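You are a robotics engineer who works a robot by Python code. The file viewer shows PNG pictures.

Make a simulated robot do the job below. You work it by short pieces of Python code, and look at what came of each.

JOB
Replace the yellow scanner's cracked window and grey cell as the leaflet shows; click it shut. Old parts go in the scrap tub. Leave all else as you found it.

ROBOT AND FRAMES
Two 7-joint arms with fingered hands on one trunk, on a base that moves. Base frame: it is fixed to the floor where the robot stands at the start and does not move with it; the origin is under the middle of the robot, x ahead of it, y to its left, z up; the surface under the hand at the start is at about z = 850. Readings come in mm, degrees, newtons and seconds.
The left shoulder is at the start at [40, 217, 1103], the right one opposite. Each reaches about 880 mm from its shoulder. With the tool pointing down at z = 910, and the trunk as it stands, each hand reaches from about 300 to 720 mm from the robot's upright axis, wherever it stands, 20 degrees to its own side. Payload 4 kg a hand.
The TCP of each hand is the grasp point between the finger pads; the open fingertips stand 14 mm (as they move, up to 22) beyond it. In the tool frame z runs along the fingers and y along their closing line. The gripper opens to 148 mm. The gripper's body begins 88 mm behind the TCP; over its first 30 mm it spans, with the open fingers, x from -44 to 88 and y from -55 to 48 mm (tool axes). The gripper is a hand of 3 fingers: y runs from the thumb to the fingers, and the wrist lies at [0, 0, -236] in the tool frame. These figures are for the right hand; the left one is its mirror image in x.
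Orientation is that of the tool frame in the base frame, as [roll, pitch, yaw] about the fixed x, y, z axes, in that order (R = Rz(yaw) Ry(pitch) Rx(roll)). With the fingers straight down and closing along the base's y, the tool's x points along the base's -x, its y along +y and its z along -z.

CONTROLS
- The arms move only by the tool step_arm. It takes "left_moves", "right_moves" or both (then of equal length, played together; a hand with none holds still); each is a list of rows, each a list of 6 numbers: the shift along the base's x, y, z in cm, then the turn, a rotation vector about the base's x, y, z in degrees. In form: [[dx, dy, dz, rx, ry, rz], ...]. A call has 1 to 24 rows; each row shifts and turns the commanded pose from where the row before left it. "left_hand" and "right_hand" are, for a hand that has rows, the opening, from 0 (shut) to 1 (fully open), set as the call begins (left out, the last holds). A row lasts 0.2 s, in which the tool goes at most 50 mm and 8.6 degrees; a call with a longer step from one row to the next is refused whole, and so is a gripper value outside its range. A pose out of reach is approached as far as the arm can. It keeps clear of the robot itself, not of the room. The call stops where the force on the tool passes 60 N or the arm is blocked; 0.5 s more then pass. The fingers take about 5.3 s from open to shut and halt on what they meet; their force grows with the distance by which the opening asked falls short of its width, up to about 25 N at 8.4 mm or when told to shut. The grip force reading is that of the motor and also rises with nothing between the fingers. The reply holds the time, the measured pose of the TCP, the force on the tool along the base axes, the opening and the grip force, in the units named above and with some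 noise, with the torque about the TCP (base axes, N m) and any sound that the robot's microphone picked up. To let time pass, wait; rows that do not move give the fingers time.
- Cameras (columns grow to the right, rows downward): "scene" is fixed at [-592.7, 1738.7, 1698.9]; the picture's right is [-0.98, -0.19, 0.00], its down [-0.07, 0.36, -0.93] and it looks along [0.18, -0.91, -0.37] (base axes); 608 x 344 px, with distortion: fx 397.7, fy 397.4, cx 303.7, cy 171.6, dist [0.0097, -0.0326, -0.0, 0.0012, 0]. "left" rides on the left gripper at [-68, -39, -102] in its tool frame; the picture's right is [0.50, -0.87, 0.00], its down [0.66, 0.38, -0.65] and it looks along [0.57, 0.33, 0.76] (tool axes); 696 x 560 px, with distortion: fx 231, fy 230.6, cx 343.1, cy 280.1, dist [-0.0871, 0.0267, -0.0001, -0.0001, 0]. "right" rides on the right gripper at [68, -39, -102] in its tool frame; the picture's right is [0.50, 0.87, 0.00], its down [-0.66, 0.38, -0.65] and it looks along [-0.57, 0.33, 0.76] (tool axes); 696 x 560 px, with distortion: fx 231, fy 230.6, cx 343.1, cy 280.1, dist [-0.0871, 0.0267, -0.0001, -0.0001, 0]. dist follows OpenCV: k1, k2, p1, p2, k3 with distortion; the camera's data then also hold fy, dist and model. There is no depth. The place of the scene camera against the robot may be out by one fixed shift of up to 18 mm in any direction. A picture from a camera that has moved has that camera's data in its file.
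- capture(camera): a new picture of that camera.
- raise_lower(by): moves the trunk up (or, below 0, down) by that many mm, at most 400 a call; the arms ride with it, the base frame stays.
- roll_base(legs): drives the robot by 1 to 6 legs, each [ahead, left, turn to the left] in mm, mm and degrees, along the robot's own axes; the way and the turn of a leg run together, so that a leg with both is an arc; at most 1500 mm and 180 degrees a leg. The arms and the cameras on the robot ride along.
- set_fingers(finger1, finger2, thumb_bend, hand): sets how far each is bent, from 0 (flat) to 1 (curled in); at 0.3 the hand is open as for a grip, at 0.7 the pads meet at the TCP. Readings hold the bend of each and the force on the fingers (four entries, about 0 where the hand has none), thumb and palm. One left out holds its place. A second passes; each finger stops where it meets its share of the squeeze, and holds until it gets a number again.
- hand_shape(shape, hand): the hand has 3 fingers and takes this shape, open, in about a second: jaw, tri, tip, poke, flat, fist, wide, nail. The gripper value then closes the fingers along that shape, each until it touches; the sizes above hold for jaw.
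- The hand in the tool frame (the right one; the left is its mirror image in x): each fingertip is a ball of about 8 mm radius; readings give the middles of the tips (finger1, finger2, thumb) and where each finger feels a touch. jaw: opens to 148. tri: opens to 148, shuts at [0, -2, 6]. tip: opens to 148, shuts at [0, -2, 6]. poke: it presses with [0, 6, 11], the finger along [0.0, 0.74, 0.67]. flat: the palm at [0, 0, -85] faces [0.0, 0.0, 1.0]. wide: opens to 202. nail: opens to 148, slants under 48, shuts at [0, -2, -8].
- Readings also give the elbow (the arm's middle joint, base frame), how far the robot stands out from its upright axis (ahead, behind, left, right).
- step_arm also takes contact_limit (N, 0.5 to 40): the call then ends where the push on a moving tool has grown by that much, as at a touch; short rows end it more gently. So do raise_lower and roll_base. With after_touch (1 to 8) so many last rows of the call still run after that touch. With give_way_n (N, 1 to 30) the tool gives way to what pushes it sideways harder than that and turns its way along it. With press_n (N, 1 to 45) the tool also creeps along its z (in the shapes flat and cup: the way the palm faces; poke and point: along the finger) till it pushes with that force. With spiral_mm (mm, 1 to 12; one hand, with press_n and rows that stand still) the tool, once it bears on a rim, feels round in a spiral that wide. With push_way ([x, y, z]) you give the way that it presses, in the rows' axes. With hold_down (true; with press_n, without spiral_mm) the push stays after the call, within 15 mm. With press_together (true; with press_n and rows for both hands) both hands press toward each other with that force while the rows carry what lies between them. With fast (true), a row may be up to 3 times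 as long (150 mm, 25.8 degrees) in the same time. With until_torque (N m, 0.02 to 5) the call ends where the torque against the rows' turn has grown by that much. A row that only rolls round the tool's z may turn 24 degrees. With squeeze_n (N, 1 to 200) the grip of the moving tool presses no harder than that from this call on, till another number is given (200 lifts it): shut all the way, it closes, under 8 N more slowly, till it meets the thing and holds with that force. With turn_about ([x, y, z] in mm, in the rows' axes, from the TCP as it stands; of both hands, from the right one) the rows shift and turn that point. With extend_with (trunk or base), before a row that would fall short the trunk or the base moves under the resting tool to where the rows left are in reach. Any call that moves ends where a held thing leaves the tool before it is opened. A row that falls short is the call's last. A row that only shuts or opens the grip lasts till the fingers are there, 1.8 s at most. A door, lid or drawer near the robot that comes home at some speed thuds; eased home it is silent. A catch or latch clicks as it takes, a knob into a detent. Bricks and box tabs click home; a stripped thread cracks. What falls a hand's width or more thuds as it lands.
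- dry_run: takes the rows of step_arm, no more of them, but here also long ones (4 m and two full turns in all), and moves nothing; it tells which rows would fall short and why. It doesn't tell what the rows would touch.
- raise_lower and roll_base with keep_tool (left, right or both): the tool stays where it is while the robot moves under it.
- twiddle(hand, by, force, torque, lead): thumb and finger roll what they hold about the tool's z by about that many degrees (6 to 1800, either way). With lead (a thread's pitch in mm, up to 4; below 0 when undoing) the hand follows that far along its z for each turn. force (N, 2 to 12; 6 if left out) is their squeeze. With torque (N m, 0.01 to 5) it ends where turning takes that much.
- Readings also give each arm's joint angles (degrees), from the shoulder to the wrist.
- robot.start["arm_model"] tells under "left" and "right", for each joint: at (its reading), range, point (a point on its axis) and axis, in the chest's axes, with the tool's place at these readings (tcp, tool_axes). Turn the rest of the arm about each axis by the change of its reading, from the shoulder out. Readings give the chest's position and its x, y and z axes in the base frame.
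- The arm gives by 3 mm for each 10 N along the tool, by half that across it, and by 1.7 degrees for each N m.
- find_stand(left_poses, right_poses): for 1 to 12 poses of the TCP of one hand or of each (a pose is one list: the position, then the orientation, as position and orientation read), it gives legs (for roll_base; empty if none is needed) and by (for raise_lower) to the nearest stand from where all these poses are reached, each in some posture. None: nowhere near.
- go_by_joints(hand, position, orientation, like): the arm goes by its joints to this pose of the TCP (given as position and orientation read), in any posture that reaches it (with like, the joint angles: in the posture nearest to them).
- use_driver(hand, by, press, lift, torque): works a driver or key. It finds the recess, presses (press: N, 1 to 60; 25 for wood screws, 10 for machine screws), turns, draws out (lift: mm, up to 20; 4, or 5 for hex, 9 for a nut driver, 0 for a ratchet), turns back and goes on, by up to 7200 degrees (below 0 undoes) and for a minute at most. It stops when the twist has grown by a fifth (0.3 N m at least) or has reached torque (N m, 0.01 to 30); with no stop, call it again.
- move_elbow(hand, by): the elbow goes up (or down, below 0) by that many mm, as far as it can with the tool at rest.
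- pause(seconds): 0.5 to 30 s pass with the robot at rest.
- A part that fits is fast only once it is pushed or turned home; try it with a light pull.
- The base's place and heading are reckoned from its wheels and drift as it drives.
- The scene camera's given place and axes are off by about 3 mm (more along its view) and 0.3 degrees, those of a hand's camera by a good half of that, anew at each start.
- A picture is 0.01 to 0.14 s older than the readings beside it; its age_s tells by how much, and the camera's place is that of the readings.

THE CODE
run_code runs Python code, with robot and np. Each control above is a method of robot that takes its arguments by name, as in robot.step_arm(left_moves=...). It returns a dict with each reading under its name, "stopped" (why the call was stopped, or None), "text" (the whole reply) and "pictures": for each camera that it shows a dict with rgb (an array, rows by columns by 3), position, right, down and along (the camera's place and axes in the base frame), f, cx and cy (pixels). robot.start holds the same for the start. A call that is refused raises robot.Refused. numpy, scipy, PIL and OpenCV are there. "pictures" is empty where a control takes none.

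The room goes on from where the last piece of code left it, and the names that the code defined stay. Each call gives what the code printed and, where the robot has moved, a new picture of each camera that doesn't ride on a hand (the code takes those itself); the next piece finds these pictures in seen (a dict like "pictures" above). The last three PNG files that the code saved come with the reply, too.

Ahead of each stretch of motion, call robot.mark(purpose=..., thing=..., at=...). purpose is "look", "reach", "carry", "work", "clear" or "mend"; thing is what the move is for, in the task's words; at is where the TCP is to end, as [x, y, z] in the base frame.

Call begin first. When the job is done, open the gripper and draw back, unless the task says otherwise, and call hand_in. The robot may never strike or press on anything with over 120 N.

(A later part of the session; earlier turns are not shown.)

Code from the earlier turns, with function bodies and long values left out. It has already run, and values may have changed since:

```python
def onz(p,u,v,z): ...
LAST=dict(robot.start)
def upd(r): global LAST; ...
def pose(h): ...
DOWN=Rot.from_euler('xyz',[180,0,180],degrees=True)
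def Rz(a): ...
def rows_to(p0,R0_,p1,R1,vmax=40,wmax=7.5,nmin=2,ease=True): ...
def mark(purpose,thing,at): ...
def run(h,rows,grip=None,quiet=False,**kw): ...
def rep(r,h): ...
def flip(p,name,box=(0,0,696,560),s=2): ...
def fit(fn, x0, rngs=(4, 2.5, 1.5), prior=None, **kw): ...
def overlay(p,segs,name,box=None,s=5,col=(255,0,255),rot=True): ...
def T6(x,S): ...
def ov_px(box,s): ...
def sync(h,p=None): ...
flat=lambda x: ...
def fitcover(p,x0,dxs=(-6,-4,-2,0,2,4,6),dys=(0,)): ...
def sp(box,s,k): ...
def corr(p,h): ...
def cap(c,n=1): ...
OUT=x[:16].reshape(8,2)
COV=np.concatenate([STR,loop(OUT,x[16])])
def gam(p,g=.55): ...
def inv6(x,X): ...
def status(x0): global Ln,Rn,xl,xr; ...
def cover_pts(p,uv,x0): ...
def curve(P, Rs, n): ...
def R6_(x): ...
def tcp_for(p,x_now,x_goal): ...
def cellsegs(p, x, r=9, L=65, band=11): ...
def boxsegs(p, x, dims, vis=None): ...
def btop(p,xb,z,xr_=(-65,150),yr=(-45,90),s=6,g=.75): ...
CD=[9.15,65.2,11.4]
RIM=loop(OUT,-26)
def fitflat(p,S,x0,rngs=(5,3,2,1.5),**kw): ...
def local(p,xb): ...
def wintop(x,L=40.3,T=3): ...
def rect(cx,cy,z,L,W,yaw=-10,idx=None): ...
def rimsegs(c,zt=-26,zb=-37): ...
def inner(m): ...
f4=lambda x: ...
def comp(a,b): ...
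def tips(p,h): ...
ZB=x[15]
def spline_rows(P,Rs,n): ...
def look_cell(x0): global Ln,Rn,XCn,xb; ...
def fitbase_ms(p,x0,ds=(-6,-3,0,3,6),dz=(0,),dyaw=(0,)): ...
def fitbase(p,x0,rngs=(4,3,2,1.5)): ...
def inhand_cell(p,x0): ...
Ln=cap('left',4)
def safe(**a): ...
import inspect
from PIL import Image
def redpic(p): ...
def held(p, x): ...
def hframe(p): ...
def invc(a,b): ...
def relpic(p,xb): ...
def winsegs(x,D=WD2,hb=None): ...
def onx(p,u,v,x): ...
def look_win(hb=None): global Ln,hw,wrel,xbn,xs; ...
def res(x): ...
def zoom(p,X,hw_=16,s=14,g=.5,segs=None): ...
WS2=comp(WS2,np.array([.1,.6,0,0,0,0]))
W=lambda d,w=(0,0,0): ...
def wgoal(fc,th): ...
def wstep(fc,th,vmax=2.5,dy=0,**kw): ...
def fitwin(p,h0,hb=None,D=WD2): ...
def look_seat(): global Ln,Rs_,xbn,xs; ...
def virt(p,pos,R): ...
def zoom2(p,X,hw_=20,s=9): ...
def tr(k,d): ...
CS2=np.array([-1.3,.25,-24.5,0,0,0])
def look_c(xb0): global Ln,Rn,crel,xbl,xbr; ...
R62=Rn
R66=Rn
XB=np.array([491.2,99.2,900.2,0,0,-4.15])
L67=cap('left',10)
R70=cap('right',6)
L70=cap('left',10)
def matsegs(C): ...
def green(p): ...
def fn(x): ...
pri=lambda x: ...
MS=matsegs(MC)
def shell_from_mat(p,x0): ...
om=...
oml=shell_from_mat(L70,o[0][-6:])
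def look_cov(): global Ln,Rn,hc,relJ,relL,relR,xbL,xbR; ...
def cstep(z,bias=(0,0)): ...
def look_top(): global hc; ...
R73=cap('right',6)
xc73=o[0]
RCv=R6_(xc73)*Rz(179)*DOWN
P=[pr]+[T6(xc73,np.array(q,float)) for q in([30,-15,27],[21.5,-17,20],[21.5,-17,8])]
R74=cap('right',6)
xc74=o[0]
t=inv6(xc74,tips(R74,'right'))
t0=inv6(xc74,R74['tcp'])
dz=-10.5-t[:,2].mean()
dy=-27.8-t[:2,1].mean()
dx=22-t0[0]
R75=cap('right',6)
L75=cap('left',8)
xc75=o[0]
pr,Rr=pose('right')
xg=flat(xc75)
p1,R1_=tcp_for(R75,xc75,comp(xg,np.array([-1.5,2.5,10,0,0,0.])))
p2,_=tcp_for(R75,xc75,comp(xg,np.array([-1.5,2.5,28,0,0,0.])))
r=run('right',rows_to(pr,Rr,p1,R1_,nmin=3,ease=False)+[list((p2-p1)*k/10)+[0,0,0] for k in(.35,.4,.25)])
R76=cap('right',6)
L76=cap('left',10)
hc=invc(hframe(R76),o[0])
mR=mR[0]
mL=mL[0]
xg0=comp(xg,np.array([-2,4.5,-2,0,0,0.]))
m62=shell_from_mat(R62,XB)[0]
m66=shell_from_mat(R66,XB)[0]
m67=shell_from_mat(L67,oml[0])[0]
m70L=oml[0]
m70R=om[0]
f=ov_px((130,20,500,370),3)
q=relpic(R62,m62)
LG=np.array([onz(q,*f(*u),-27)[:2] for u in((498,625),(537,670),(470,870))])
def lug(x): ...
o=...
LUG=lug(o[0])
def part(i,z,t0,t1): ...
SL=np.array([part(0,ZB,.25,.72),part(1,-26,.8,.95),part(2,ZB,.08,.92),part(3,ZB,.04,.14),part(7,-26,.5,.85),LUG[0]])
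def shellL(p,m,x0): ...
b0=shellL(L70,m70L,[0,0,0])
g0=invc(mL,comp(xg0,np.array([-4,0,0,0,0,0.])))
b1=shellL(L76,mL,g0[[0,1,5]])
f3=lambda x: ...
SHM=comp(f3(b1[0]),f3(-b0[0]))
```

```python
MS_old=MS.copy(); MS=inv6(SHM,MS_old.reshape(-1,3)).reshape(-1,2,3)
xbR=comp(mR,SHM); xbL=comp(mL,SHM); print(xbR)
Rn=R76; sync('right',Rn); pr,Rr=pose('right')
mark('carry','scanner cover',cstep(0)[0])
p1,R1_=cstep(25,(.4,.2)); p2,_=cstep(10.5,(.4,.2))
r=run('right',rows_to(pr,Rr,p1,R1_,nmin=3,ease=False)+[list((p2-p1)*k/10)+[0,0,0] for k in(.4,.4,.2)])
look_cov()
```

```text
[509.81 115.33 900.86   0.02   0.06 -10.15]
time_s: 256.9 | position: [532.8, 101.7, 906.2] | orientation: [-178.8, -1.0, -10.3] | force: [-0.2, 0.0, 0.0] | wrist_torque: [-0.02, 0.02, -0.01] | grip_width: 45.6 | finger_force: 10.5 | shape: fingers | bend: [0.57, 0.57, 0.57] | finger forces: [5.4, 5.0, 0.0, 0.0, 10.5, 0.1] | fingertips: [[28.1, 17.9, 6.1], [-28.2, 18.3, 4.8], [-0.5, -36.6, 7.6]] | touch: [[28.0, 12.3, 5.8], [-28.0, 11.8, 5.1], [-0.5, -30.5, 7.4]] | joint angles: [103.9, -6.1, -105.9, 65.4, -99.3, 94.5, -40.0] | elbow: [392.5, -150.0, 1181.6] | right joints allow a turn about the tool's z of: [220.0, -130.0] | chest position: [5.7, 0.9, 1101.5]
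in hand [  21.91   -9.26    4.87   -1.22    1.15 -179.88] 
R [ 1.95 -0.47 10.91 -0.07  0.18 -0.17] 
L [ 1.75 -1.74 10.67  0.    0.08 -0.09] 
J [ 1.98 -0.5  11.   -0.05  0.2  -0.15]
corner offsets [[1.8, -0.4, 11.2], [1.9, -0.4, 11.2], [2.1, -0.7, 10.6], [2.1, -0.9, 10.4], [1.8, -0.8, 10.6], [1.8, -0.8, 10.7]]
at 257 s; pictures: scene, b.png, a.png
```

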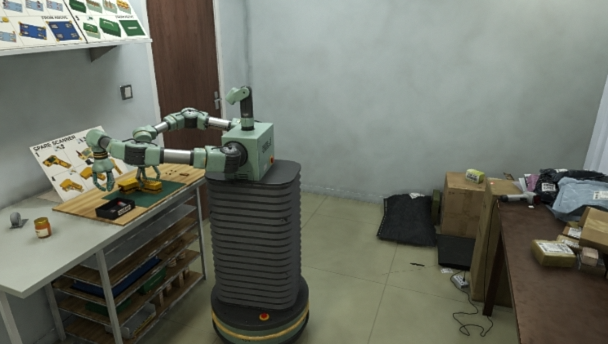

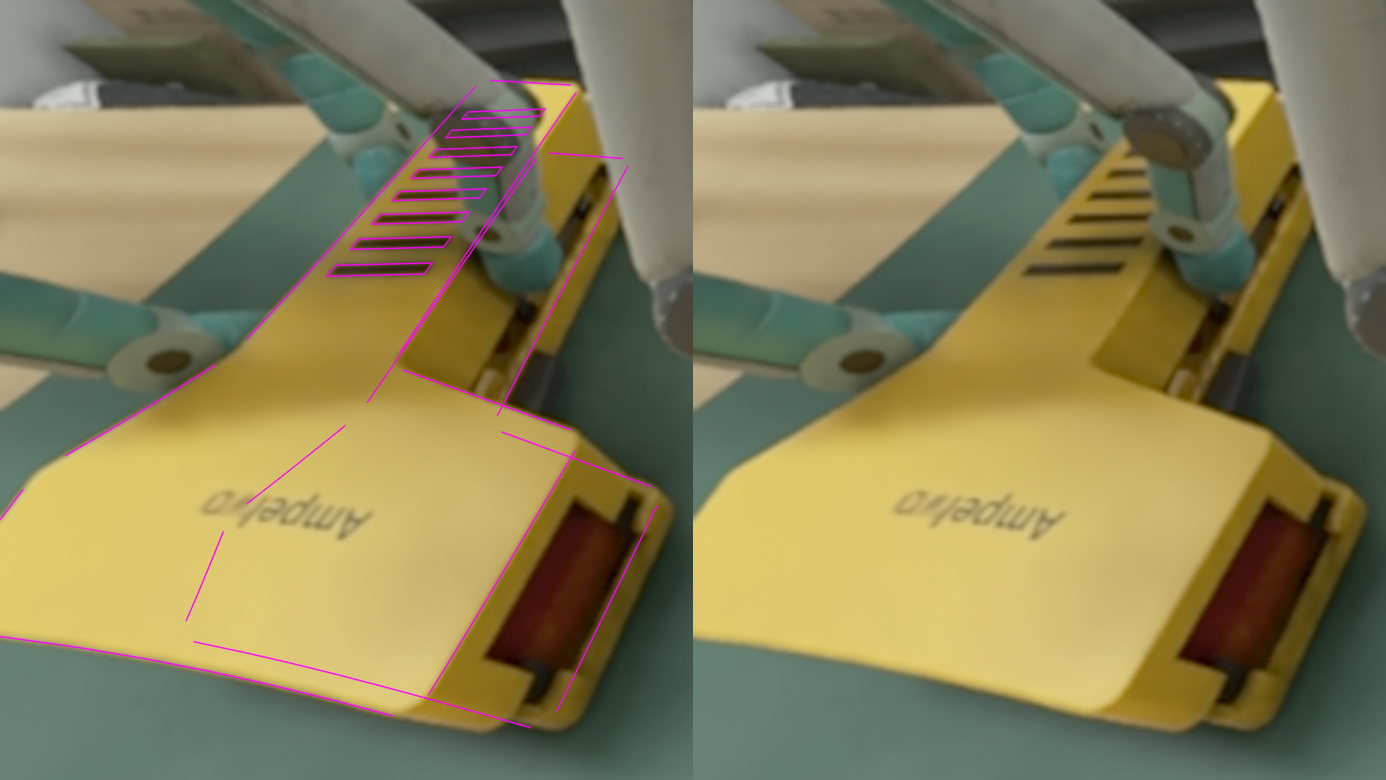

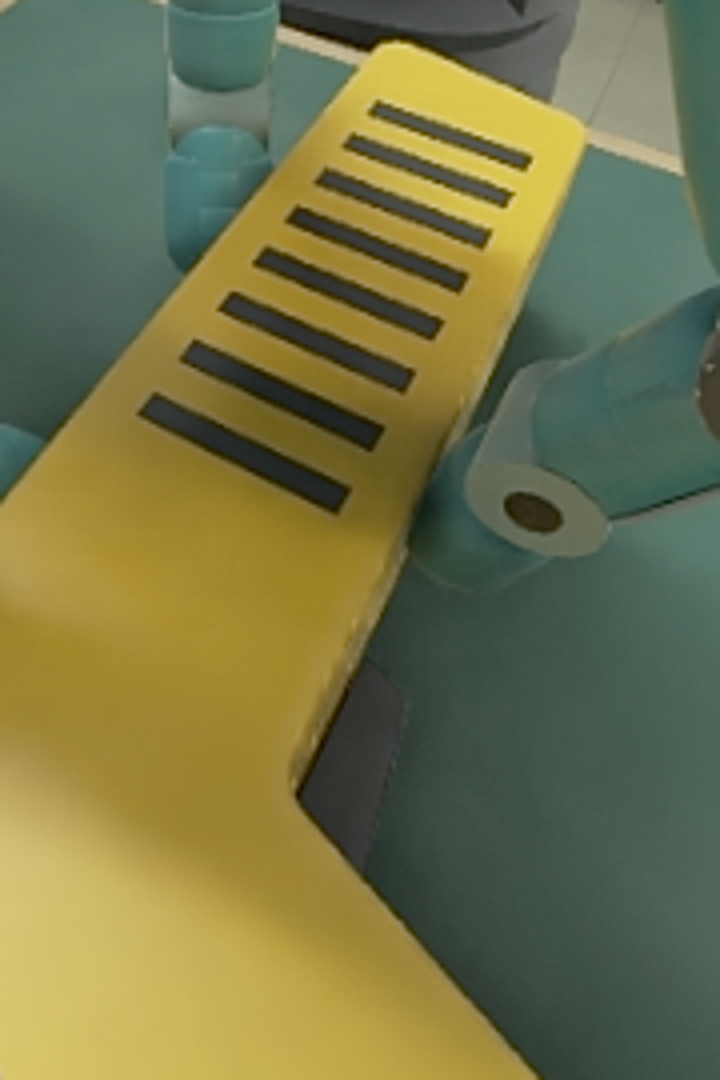

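```python
Rs_=R6_(flat(xbR))
r=run('right',[W([-1.8,.7,-.8],[0,0,.12]),W([0,0,-1.8]),W([0,0,-1.4])])
look_cov()
```

```text
time_s: 257.8 | position: [530.8, 102.5, 903.7] | orientation: [-178.8, -1.0, -10.3] | force: [1.2, 1.1, 0.6] | wrist_torque: [0.01, 0.01, 0.02] | grip_width: 45.6 | finger_force: 10.3 | shape: fingers | bend: [0.57, 0.57, 0.57] | finger forces: [5.6, 4.9, 0.1, 0.1, 10.5, 0.0] | fingertips: [[28.1, 17.9, 6.1], [-28.2, 18.3, 4.8], [-0.5, -36.6, 7.6]] | touch: [[28.4, 12.2, 5.5], [-27.6, 12.0, 5.4], [0.4, -31.2, 7.0]] | joint angles: [103.7, -6.2, -105.9, 65.9, -99.5, 94.1, -39.3] | elbow: [391.4, -147.4, 1179.3] | right joints allow a turn about the tool's z of: [220.0, -130.0] | chest position: [5.7, 1.0, 1101.5]
in hand [  21.91   -9.25    4.88   -1.18    1.15 -179.89] 
R [-0.56  0.93  7.59 -0.08  0.17 -0.16] 
L [-0.68 -0.45  7.45  0.05  0.08 -0.07] 
J [-0.52  0.82  7.69  0.77  0.15 -0.23]
corner offsets [[-0.7, 1.4, 7.6], [-0.5, 1.4, 8.1], [-0.3, 0.8, 8.5], [-0.3, 0.6, 8.3], [-0.7, 0.7, 7.0], [-0.7, 0.8, 7.0]]
at 258 s; pictures: scene, b.png, a.png
```

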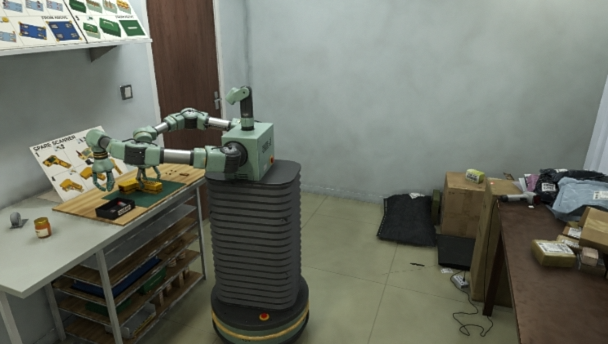

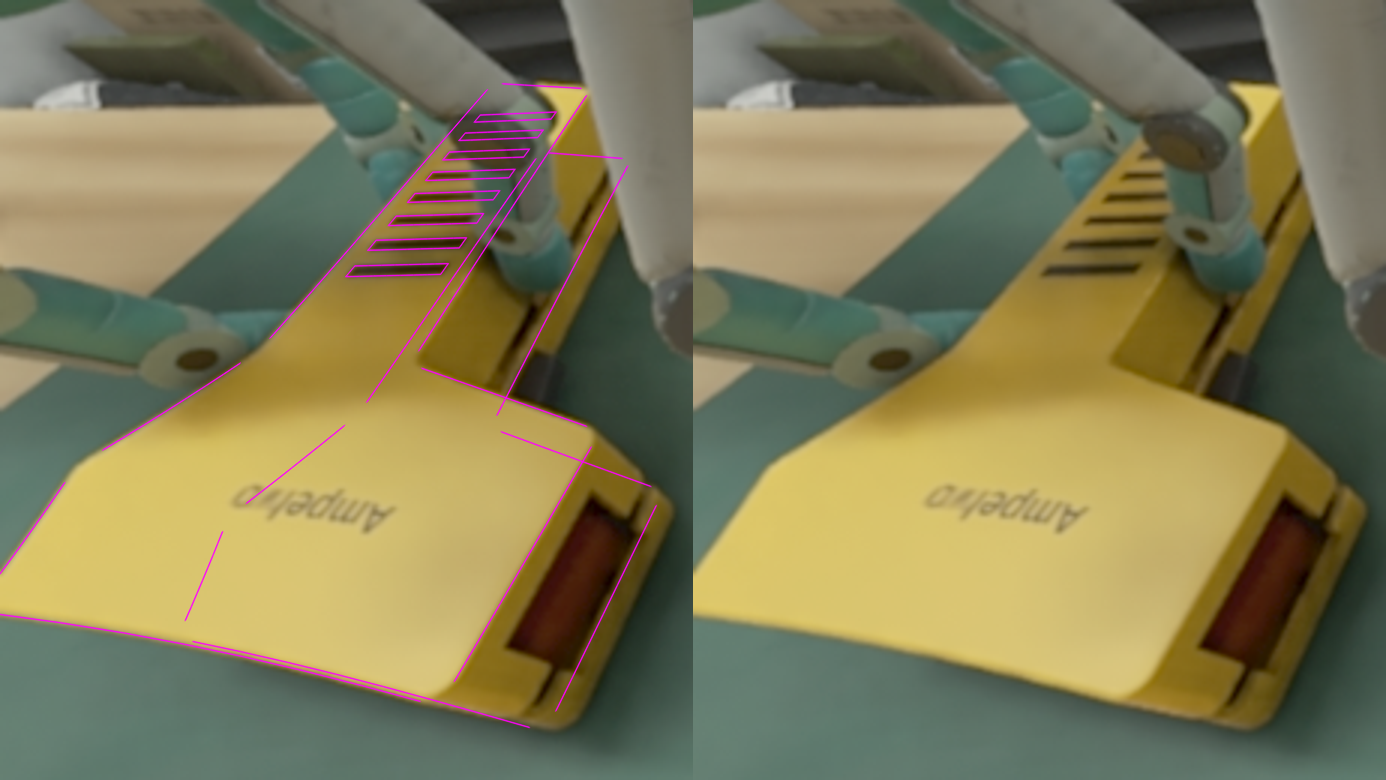

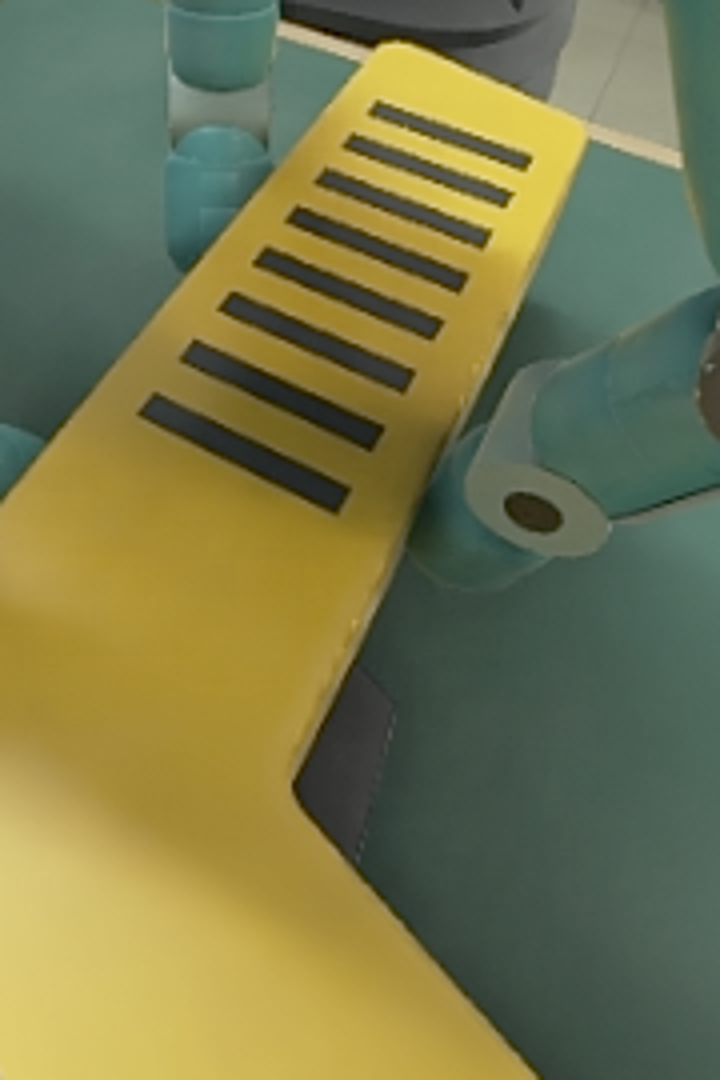

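```python
r=run('right',[W([.3,-.5,-.6])]+[W([0,0,-1])]*8,contact_limit=3)
look_cov()
```

```text
time_s: 259.8 | position: [530.3, 102.3, 895.5] | orientation: [-178.8, -1.1, -10.4] | force: [0.2, 0.3, 1.9] | wrist_torque: [0.04, -0.05, 0.01] | grip_width: 45.6 | finger_force: 10.8 | shape: fingers | bend: [0.57, 0.57, 0.57] | finger forces: [5.6, 4.8, 0.0, 0.0, 10.8, 0.1] | fingertips: [[28.1, 17.9, 6.1], [-28.2, 18.3, 4.8], [-0.5, -36.6, 7.6]] | touch: [[28.3, 11.9, 5.9], [-27.6, 12.6, 5.5], [0.0, -31.8, 8.0]] | joint angles: [102.9, -6.0, -106.2, 66.2, -99.9, 93.3, -38.7] | elbow: [395.9, -151.0, 1175.4] | right joints allow a turn about the tool's z of: [230.0, -130.0] | chest position: [5.5, 1.0, 1101.5]
in hand [  21.98   -9.28    4.87   -1.15    0.76 -179.81] 
R [-0.2  -0.14  0.33  0.02 -0.31 -0.06] 
L [-0.3  -1.53  0.18  0.08 -0.36  0.06] 
J [ 0.11 -0.    0.69 -0.38 -0.49  0.1 ]
corner offsets [[0.4, -0.3, 0.3], [0.3, -0.3, 0.1], [0.2, -0.0, 0.9], [0.2, 0.1, 1.4], [0.4, 0.0, 1.9], [0.4, -0.0, 1.7]]
at 260 s; pictures: scene, b.png, a.png
```

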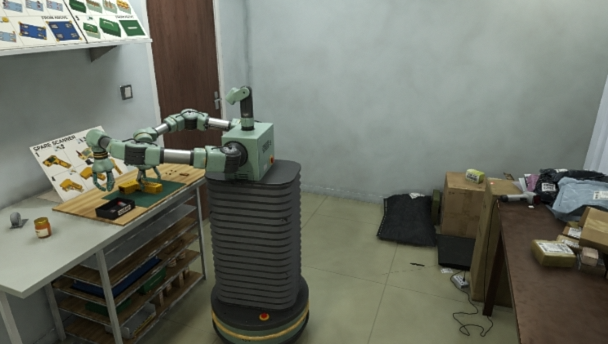

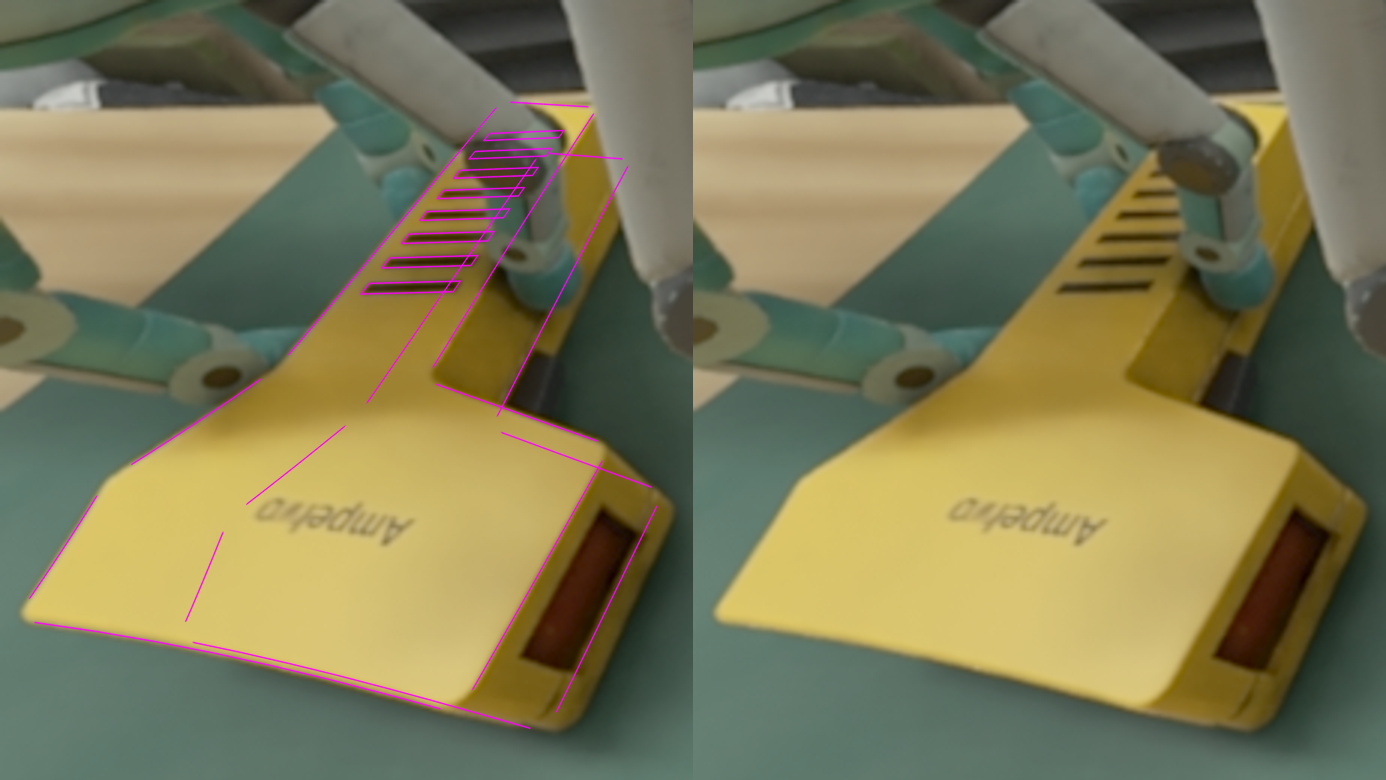

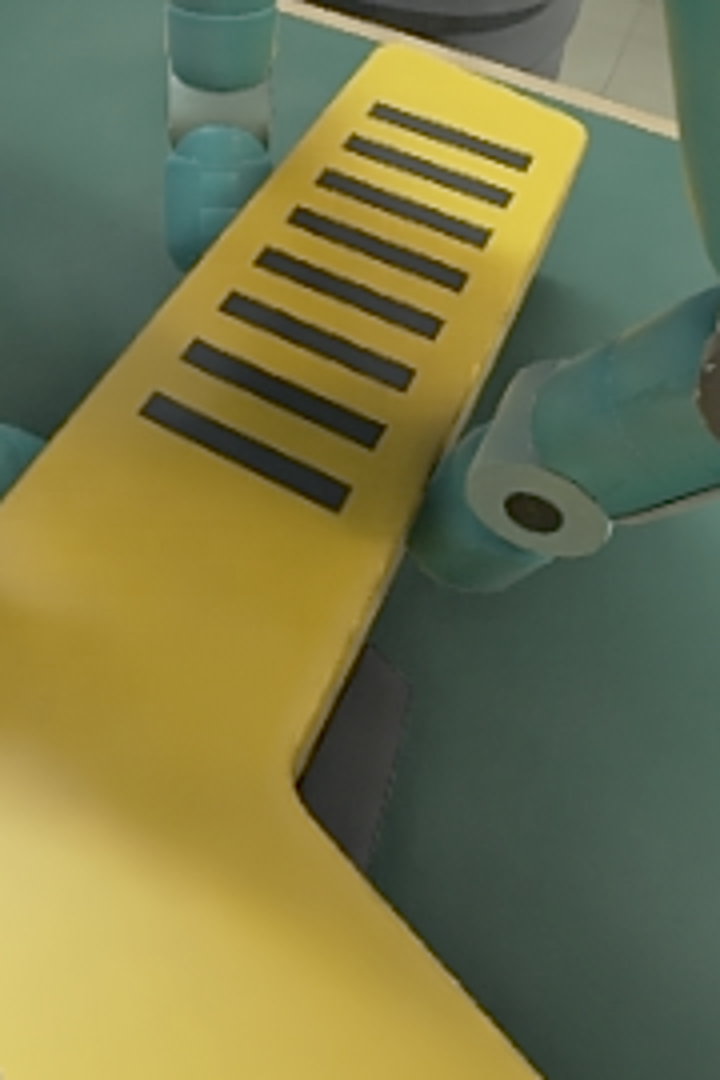

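```python
R77,L77=Rn,Ln; rel77=relR.copy(); relL77=relL.copy()
mark('work','scanner cover',T6(xbR,np.array([70,-3,17.])))
r=upd(robot.set_fingers(finger1=.555,finger2=.555,thumb_bend=.46,hand='right')); rep(r,'right')
assert LAST['right_fingertips'][2][1]<-48
r=run('right',[W([-1,-3,0]),W([-1,-3,.5])])
look_top()
```

```text
time_s: 261.0 | position: [530.7, 101.8, 894.8] | orientation: [-178.8, -1.0, -10.4] | force: [-0.6, 0.4, 0.0] | mean force: [-0.11, -0.06, 0.54] | wrist_torque: [0.0, -0.02, -0.05] | grip_width: 62.9 | finger_force: 0.5 | shape: fingers | bend: [0.55, 0.55, 0.46] | finger forces: [0.1, 0.0, 0.0, 0.0, 0.0, 0.0] | fingertips: [[31.5, 17.9, 5.6], [-31.6, 17.8, 6.6], [0.8, -52.8, 6.2]] | joint angles: [102.9, -5.9, -106.2, 66.3, -99.9, 93.3, -38.6] | elbow: [396.0, -146.9, 1173.6] | chest position: [5.6, 0.9, 1101.5]
time_s: 261.8 | position: [527.7, 97.1, 895.0] | orientation: [-178.8, -1.1, -10.4] | force: [0.8, -0.3, 0.1] | wrist_torque: [-0.03, -0.01, 0.02] | grip_width: 62.8 | finger_force: 0.1 | shape: fingers | bend: [0.55, 0.55, 0.46] | finger forces: [0.1, 0.0, 0.0, 0.0, 0.0, 0.0] | fingertips: [[31.5, 17.9, 5.6], [-31.6, 17.8, 6.6], [0.8, -52.8, 6.2]] | joint angles: [103.1, -5.0, -106.1, 68.0, -100.1, 93.0, -37.8] | elbow: [395.1, -156.9, 1177.5] | right joints allow a turn about the tool's z of: [230.0, -130.0] | chest position: [5.6, 0.8, 1101.5]
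in hand [ 20.43 -15.92   5.74  -1.64   1.16 179.88] 
R [ 0.28  1.3   0.96 -0.48  0.14 -0.39] 
L [-0.26 -0.11  0.74  0.   -0.05 -0.32] 
J [ 0.44  1.33  1.3  -0.58 -0.14 -0.18]
corner offsets [[0.4, 1.3, 1.4], [0.6, 1.2, 1.0], [0.8, 0.8, 0.7], [0.7, 0.6, 0.9], [0.4, 0.7, 1.9], [0.4, 0.8, 1.9]]
tips [[ 52.23 -33.4  -11.25]
 [-10.84 -33.37 -13.53]
 [ 21.39  37.24 -10.45]]
at 262 s; pictures: scene, b.png, a.png
```

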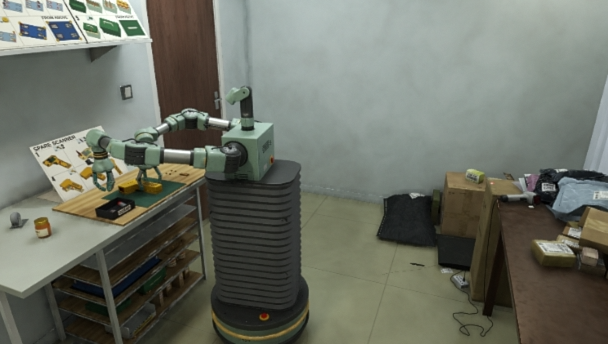

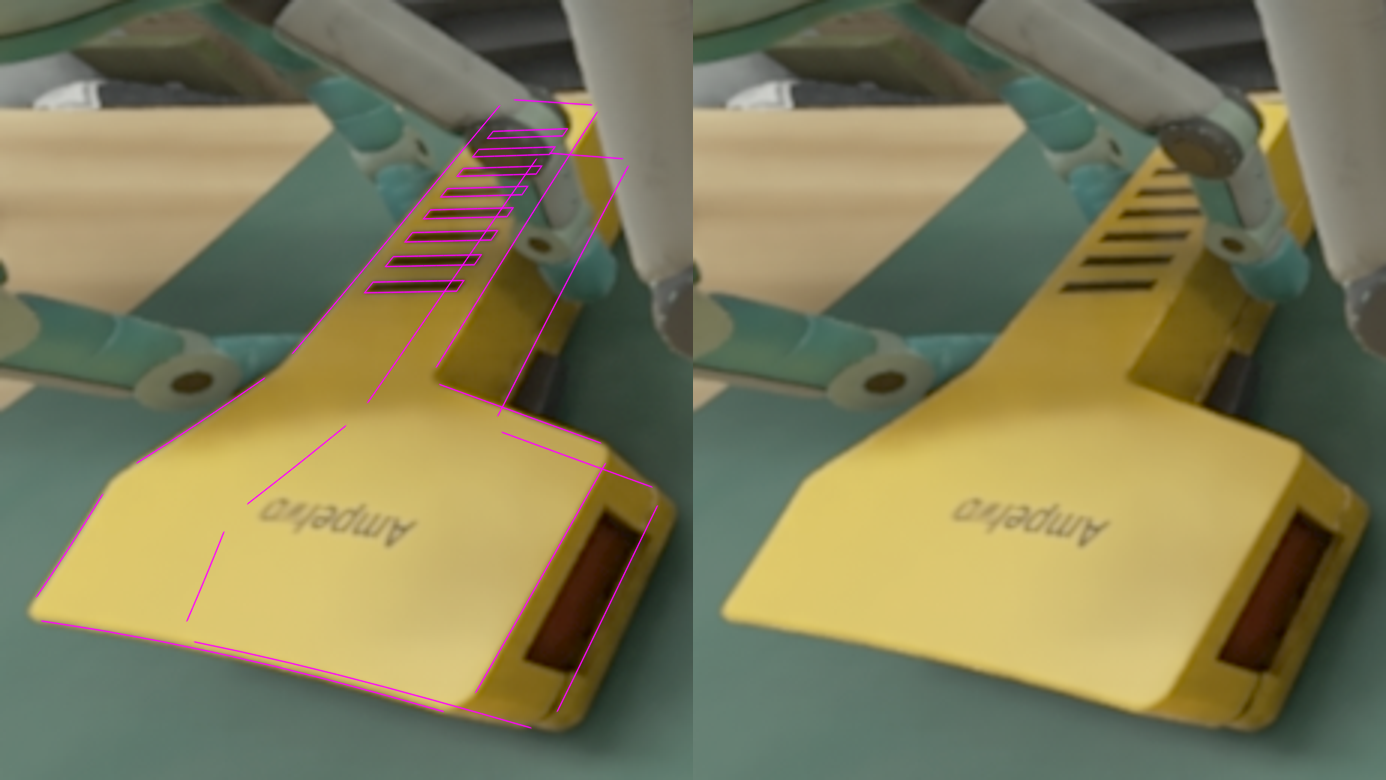

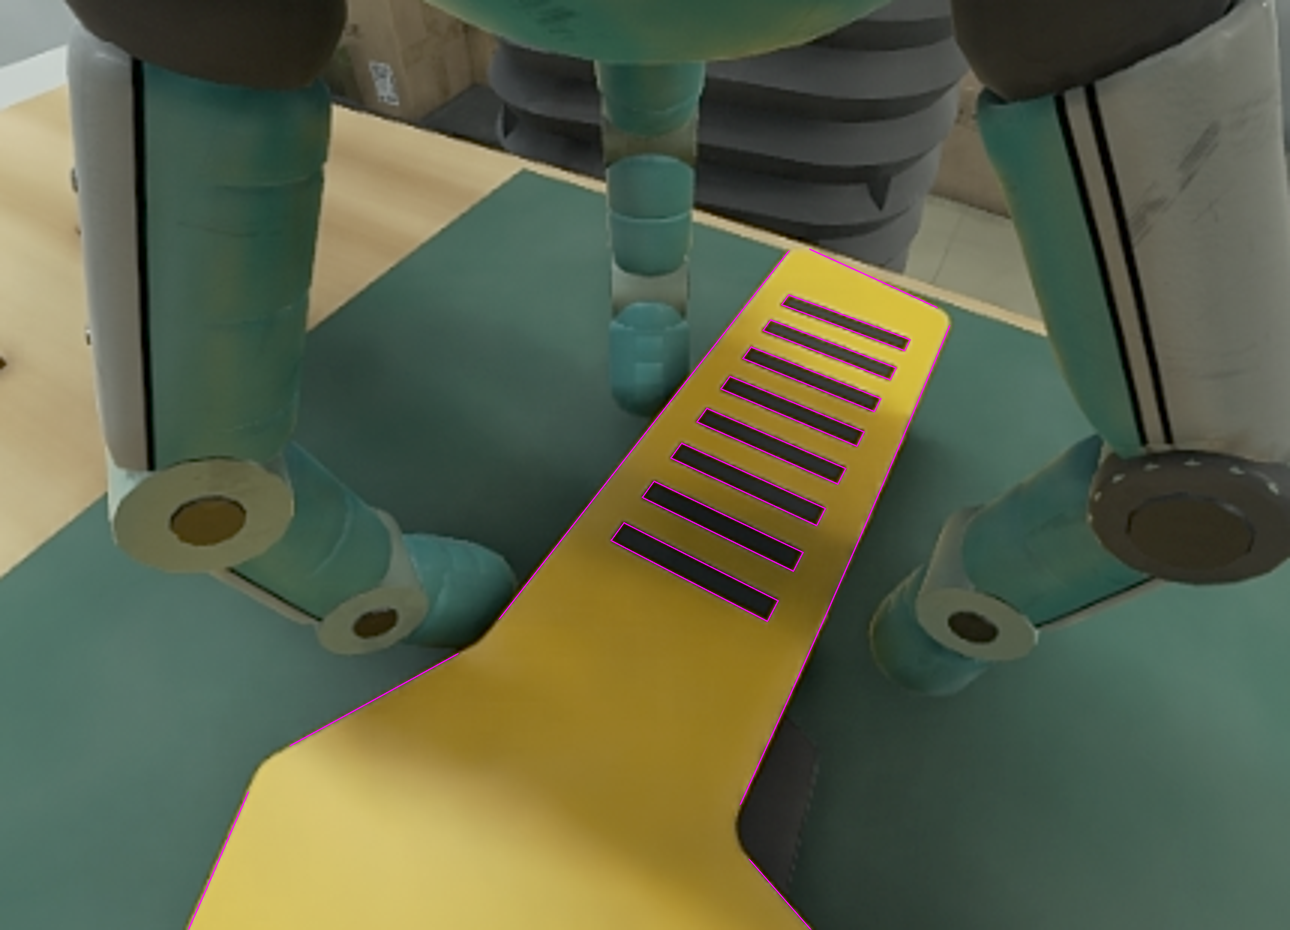

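```python
xcv=comp(xbR,relR); sync('right',Rn); pr,Rr=pose('right'); RV=Rz(180+xbR[5])*DOWN
pg=T6(flat(xcv),np.array([68,-3,26.])); p1=pr+[0,0,30]
rows=[[0,0,d,0,0,0] for d in(.6,1.2,1.2)]+spline_rows([p1,p1*.7+pg*.3+[0,0,5],pg],[Rr,RV],5)
r=safe(right_moves=rows,squeeze_n=25); rep(r,'right')
r=upd(robot.set_fingers(finger1=.65,finger2=.65,thumb_bend=.655,hand='right')); rep(r,'right')
look_top()
```

```text
time_s: 263.9 | position: [578.2, 101.9, 927.4] | orientation: [179.9, -0.3, -9.9] | force: [0.1, -0.3, -0.4] | wrist_torque: [-0.01, 0.0, -0.02] | grip_width: 63.1 | finger_force: 0.0 | shape: fingers | bend: [0.55, 0.55, 0.46] | finger forces: [0.0, 0.0, 0.0, 0.0, 0.0, 0.1] | fingertips: [[31.5, 17.9, 5.6], [-31.6, 17.8, 6.6], [0.8, -52.8, 6.2]] | joint angles: [104.0, -13.2, -109.5, 43.3, -96.4, 102.3, -58.9] | elbow: [381.1, -105.9, 1178.1] | right joints allow a turn about the tool's z of: [230.0, -110.0] | chest position: [5.7, 1.1, 1101.5]
time_s: 264.8 | position: [577.8, 102.1, 927.3] | orientation: [180.0, -0.4, -9.9] | force: [0.8, 0.3, 0.1] | mean force: [-0.21, -0.01, 0.22] | wrist_torque: [0.01, -0.03, 0.0] | grip_width: 16.3 | finger_force: 0.0 | shape: fingers | bend: [0.65, 0.64, 0.65] | finger forces: [0.0, 0.0, 0.0, 0.1, 0.1, 0.0] | fingertips: [[14.8, 9.1, 6.4], [-16.4, 8.8, 5.7], [-0.2, -17.8, 5.7]] | joint angles: [104.1, -13.1, -109.4, 43.6, -96.5, 102.1, -58.6] | elbow: [379.7, -103.3, 1179.8] | chest position: [5.7, 1.1, 1101.5]
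in hand [ 67.51  -3.61 -25.3    0.14   0.44 179.34] 
R [-0.15  1.19  0.89 -0.07  0.07 -0.47] 
L [ 0.23  0.68  1.11 -0.36  0.05 -0.19] 
J [ 0.02  1.05  1.04 -0.19 -0.04 -0.41]
corner offsets [[-0.1, 1.4, 1.1], [0.2, 1.3, 0.9], [0.6, 0.4, 0.8], [0.5, -0.0, 0.9], [-0.1, 0.1, 1.2], [-0.2, 0.3, 1.2]]
tips [[ 82.31 -11.71  19.55]
 [ 51.1  -11.77  20.01]
 [ 66.99  15.01  20.07]]
at 265 s; pictures: scene, b.png, a.png
```

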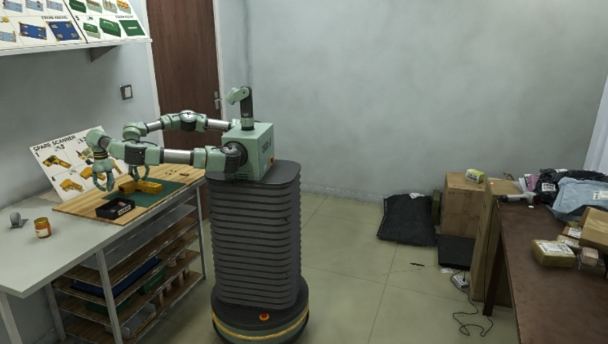

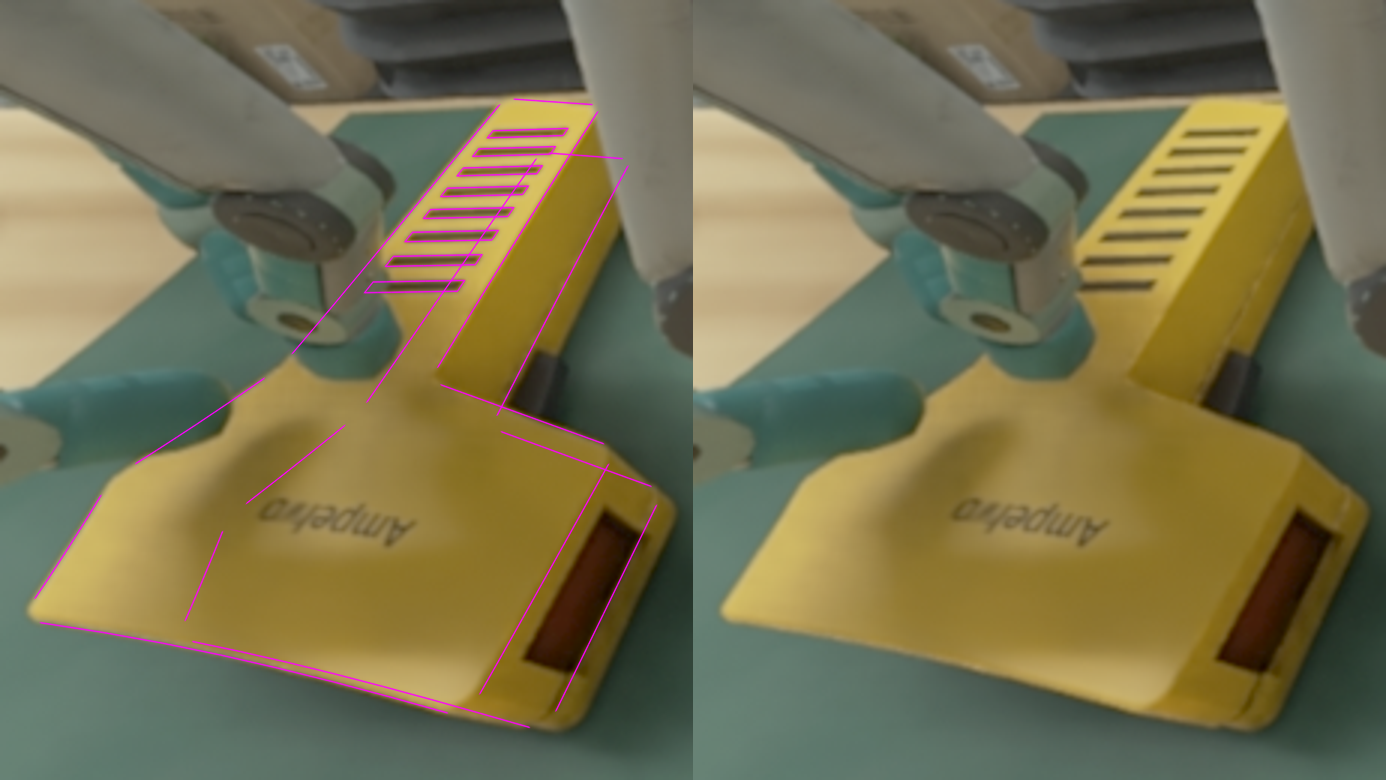

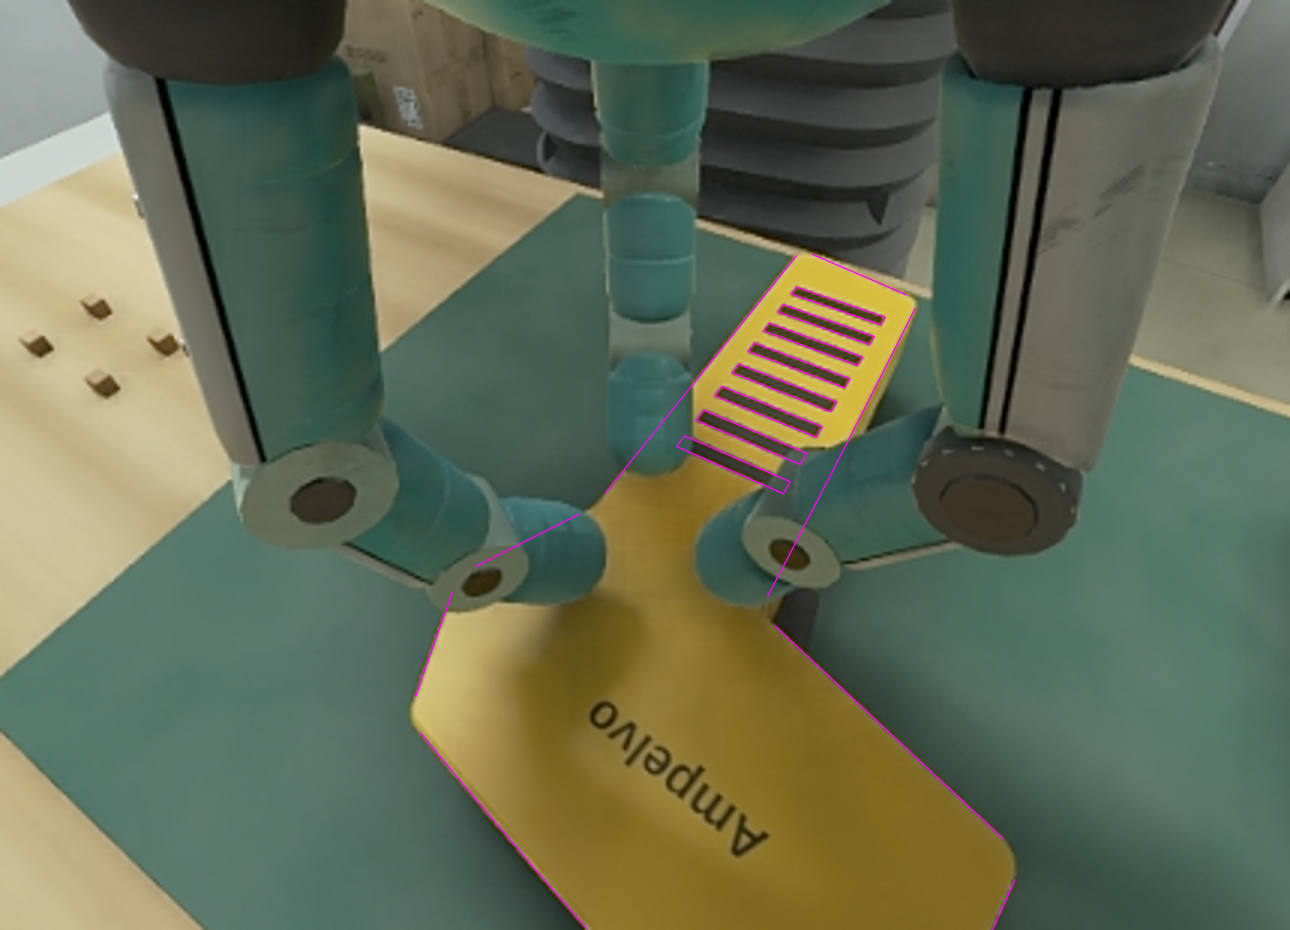

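```python
R78,L78=Rn,Ln; rel78=relR.copy()
r=run('right',[[0,0,-.4,0,0,0]]*2+[[0,0,-.12,0,0,0]]*11,contact_limit=25)
print(r.get('heard')); look_top()
```

```text
time_s: 268.1 | position: [577.1, 100.3, 916.1] | orientation: [-179.9, -0.5, -9.9] | force: [-3.3, -0.2, 20.3] | wrist_torque: [-0.01, 0.09, 0.02] | grip_width: 14.1 | finger_force: 10.6 | shape: fingers | bend: [0.65, 0.65, 0.65] | finger forces: [5.4, 9.6, 0.0, 0.1, 5.8, 0.0] | fingertips: [[14.8, 9.1, 6.4], [-14.6, 9.1, 5.2], [-0.9, -16.4, 6.2]] | touch: [[12.6, 8.9, 14.5], [-13.8, 6.9, 14.0], [-1.9, -18.5, 14.9]] | joint angles: [102.7, -13.2, -109.6, 43.1, -96.7, 100.9, -58.3] | elbow: [382.9, -105.6, 1166.2] | right joints allow a turn about the tool's z of: [230.0, -110.0] | chest position: [2.6, 1.9, 1102.2] | heard: snap
snap
in hand [ 67.97  -3.58 -15.45   0.14   0.72 179.35] 
R [-0.26  0.91 -0.23  0.13  0.21 -0.49] 
L [-0.1   0.15 -0.32 -0.07  0.04 -0.32] 
J [-0.13  0.76 -0.17  0.07 -0.02 -0.48]
corner offsets [[-0.3, 1.3, -0.2], [0.0, 1.2, -0.2], [0.5, 0.1, -0.0], [0.5, -0.4, -0.0], [-0.3, -0.2, -0.2], [-0.4, 0.0, -0.2]]
tips [[ 82.79 -11.71  10.12]
 [ 53.38 -12.04  10.95]
 [ 66.8   13.61  10.06]]
at 268 s; pictures: scene, b.png, a.png
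```

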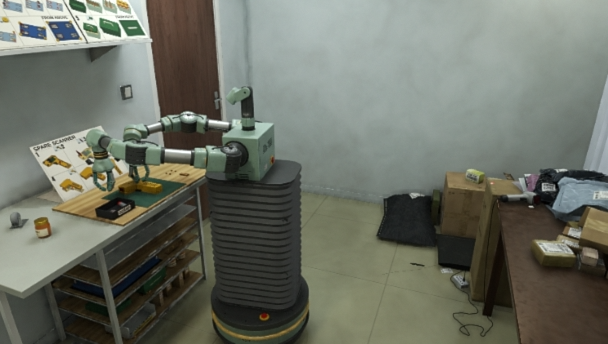

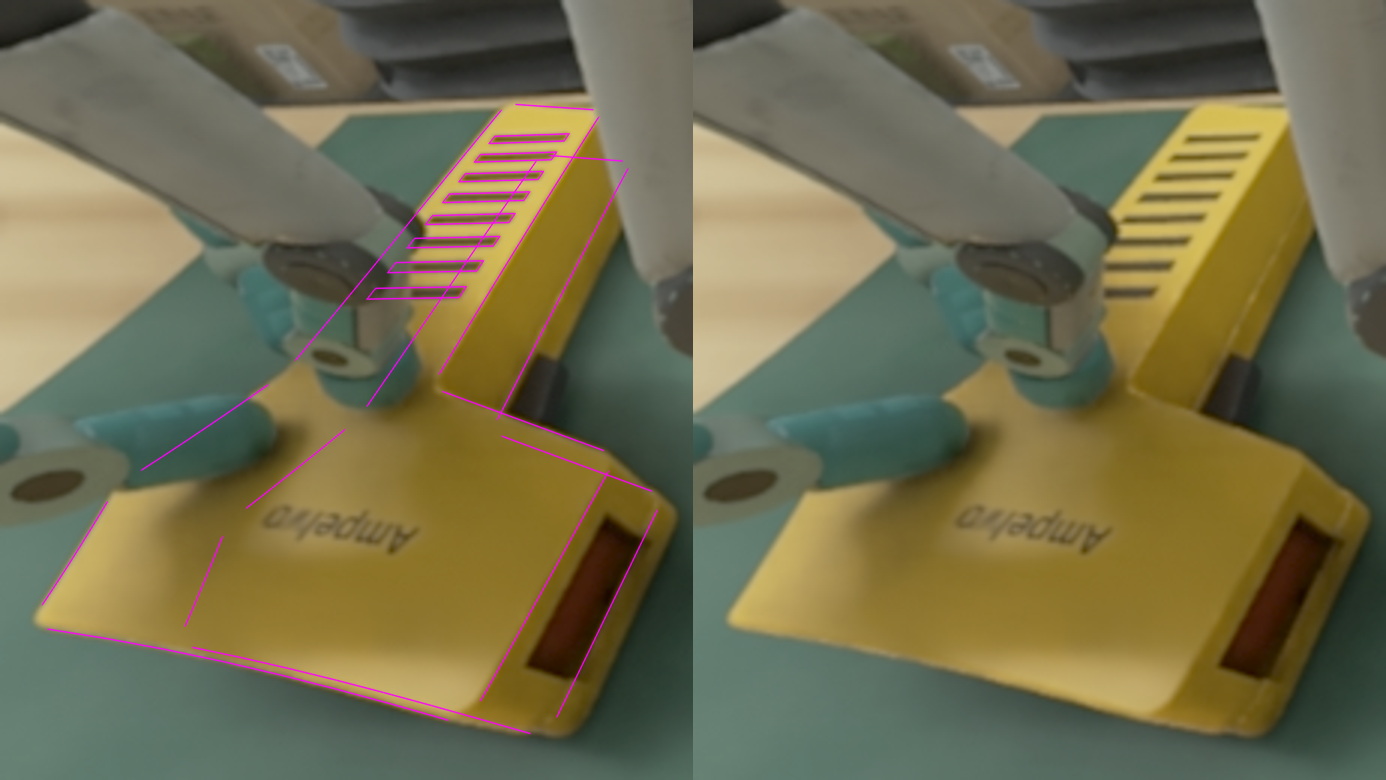

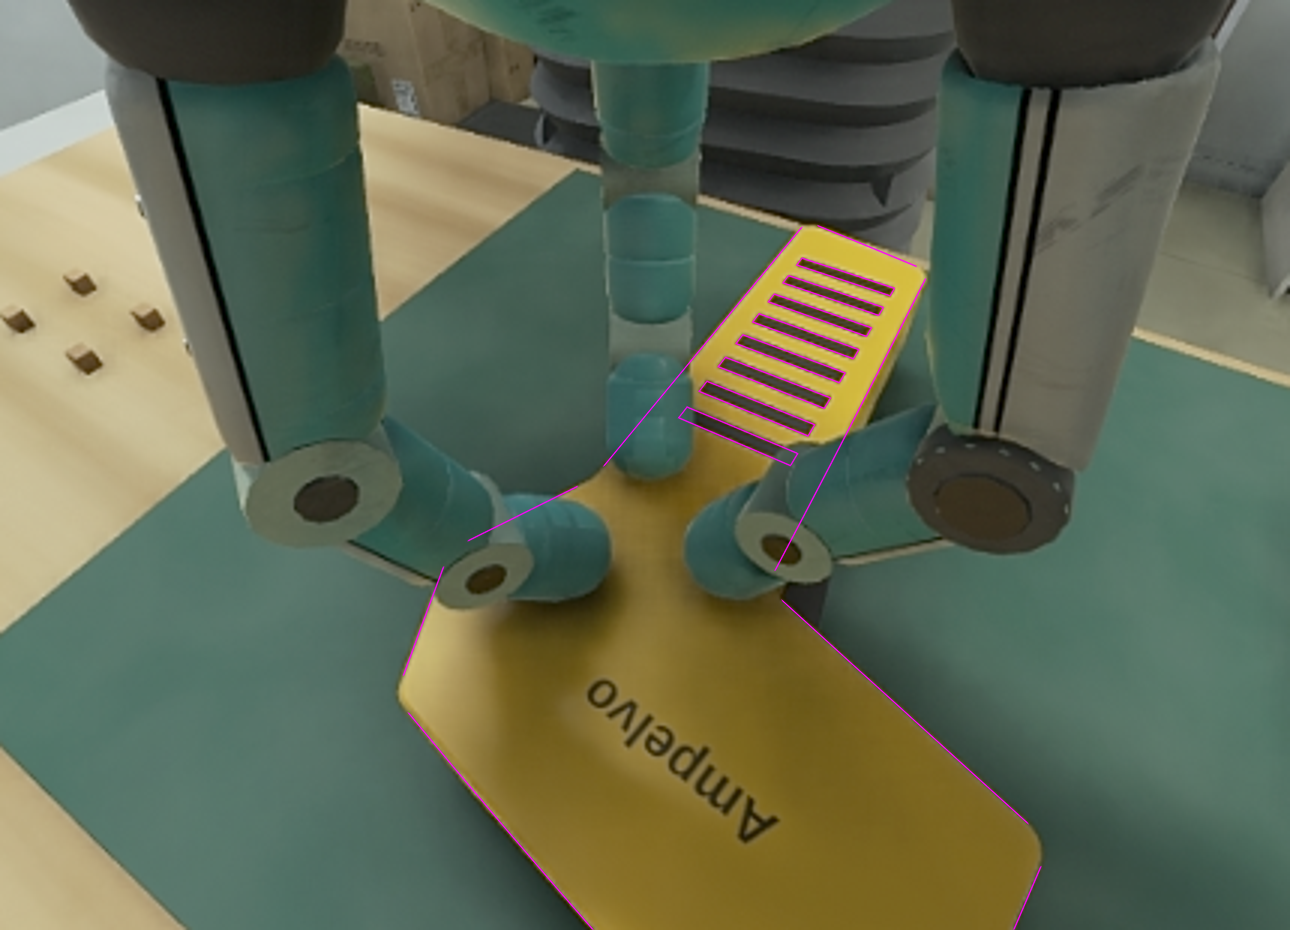

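```python
xcv=comp(xbR,relR)
mark('reach','scanner cover',T6(xcv,np.array([23,-10,-4.])))
r=run('right',[[0,0,d,0,0,0] for d in(.4,.7,.7,.4)],squeeze_n=13)
look_top()
assert inv6(comp(xbR,relR),tips(Rn,'right'))[:,2].min()>13.5
r=upd(robot.set_fingers(finger1=.575,finger2=.575,thumb_bend=.46,hand='right')); rep(r,'right')
```

```text
time_s: 269.3 | position: [579.2, 99.6, 928.1] | orientation: [179.8, -0.4, -9.9] | force: [-0.9, -0.1, 0.1] | wrist_torque: [-0.01, -0.01, -0.01] | grip_width: 15.2 | finger_force: 0.0 | shape: fingers | bend: [0.65, 0.65, 0.65] | finger forces: [0.0, 0.0, 0.1, 0.0, 0.0, 0.0] | fingertips: [[14.8, 9.1, 6.4], [-15.2, 9.6, 6.2], [0.1, -16.7, 7.0]] | joint angles: [104.1, -13.3, -109.7, 42.8, -96.3, 102.4, -59.4] | elbow: [381.2, -104.5, 1176.1] | right joints allow a turn about the tool's z of: [230.0, -110.0] | chest position: [5.1, 1.7, 1100.8] | stopped in row 4 (right hand): the held thing left the tool; the commanded pose is now the measured one
in hand [ 69.5   -4.21 -27.76   0.53   0.43 179.22] 
R [-0.09  0.84 -0.08  0.35  0.05 -0.56] 
L [ 0.09  0.37 -0.1  -0.41  0.08 -0.22] 
J [-0.01  0.75 -0.07 -0.01 -0.   -0.45]
corner offsets [[-0.2, 1.2, -0.1], [0.2, 1.1, -0.1], [0.6, 0.1, -0.1], [0.5, -0.4, -0.1], [-0.2, -0.2, -0.1], [-0.3, 0.0, -0.1]]
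tips [[ 84.31 -11.96  22.1 ]
 [ 54.32 -12.87  22.09]
 [ 69.27  13.63  21.15]]
time_s: 271.2 | position: [579.0, 99.8, 927.6] | orientation: [179.9, -0.3, -9.9] | force: [0.4, 0.2, 0.0] | mean force: [-0.02, 0.06, 0.09] | wrist_torque: [-0.03, 0.01, 0.0] | grip_width: 58.1 | finger_force: 0.0 | shape: fingers | bend: [0.57, 0.57, 0.46] | finger forces: [0.0, 0.0, 0.0, 0.1, 0.1, 0.0] | fingertips: [[27.8, 16.4, 6.0], [-28.4, 16.1, 6.5], [0.4, -52.2, 6.1]] | joint angles: [104.1, -13.2, -109.7, 43.0, -96.3, 102.4, -59.2] | elbow: [381.2, -104.5, 1176.1] | chest position: [5.4, 1.8, 1100.8]
at 271 s; pictures: scene, b.png, a.png
```

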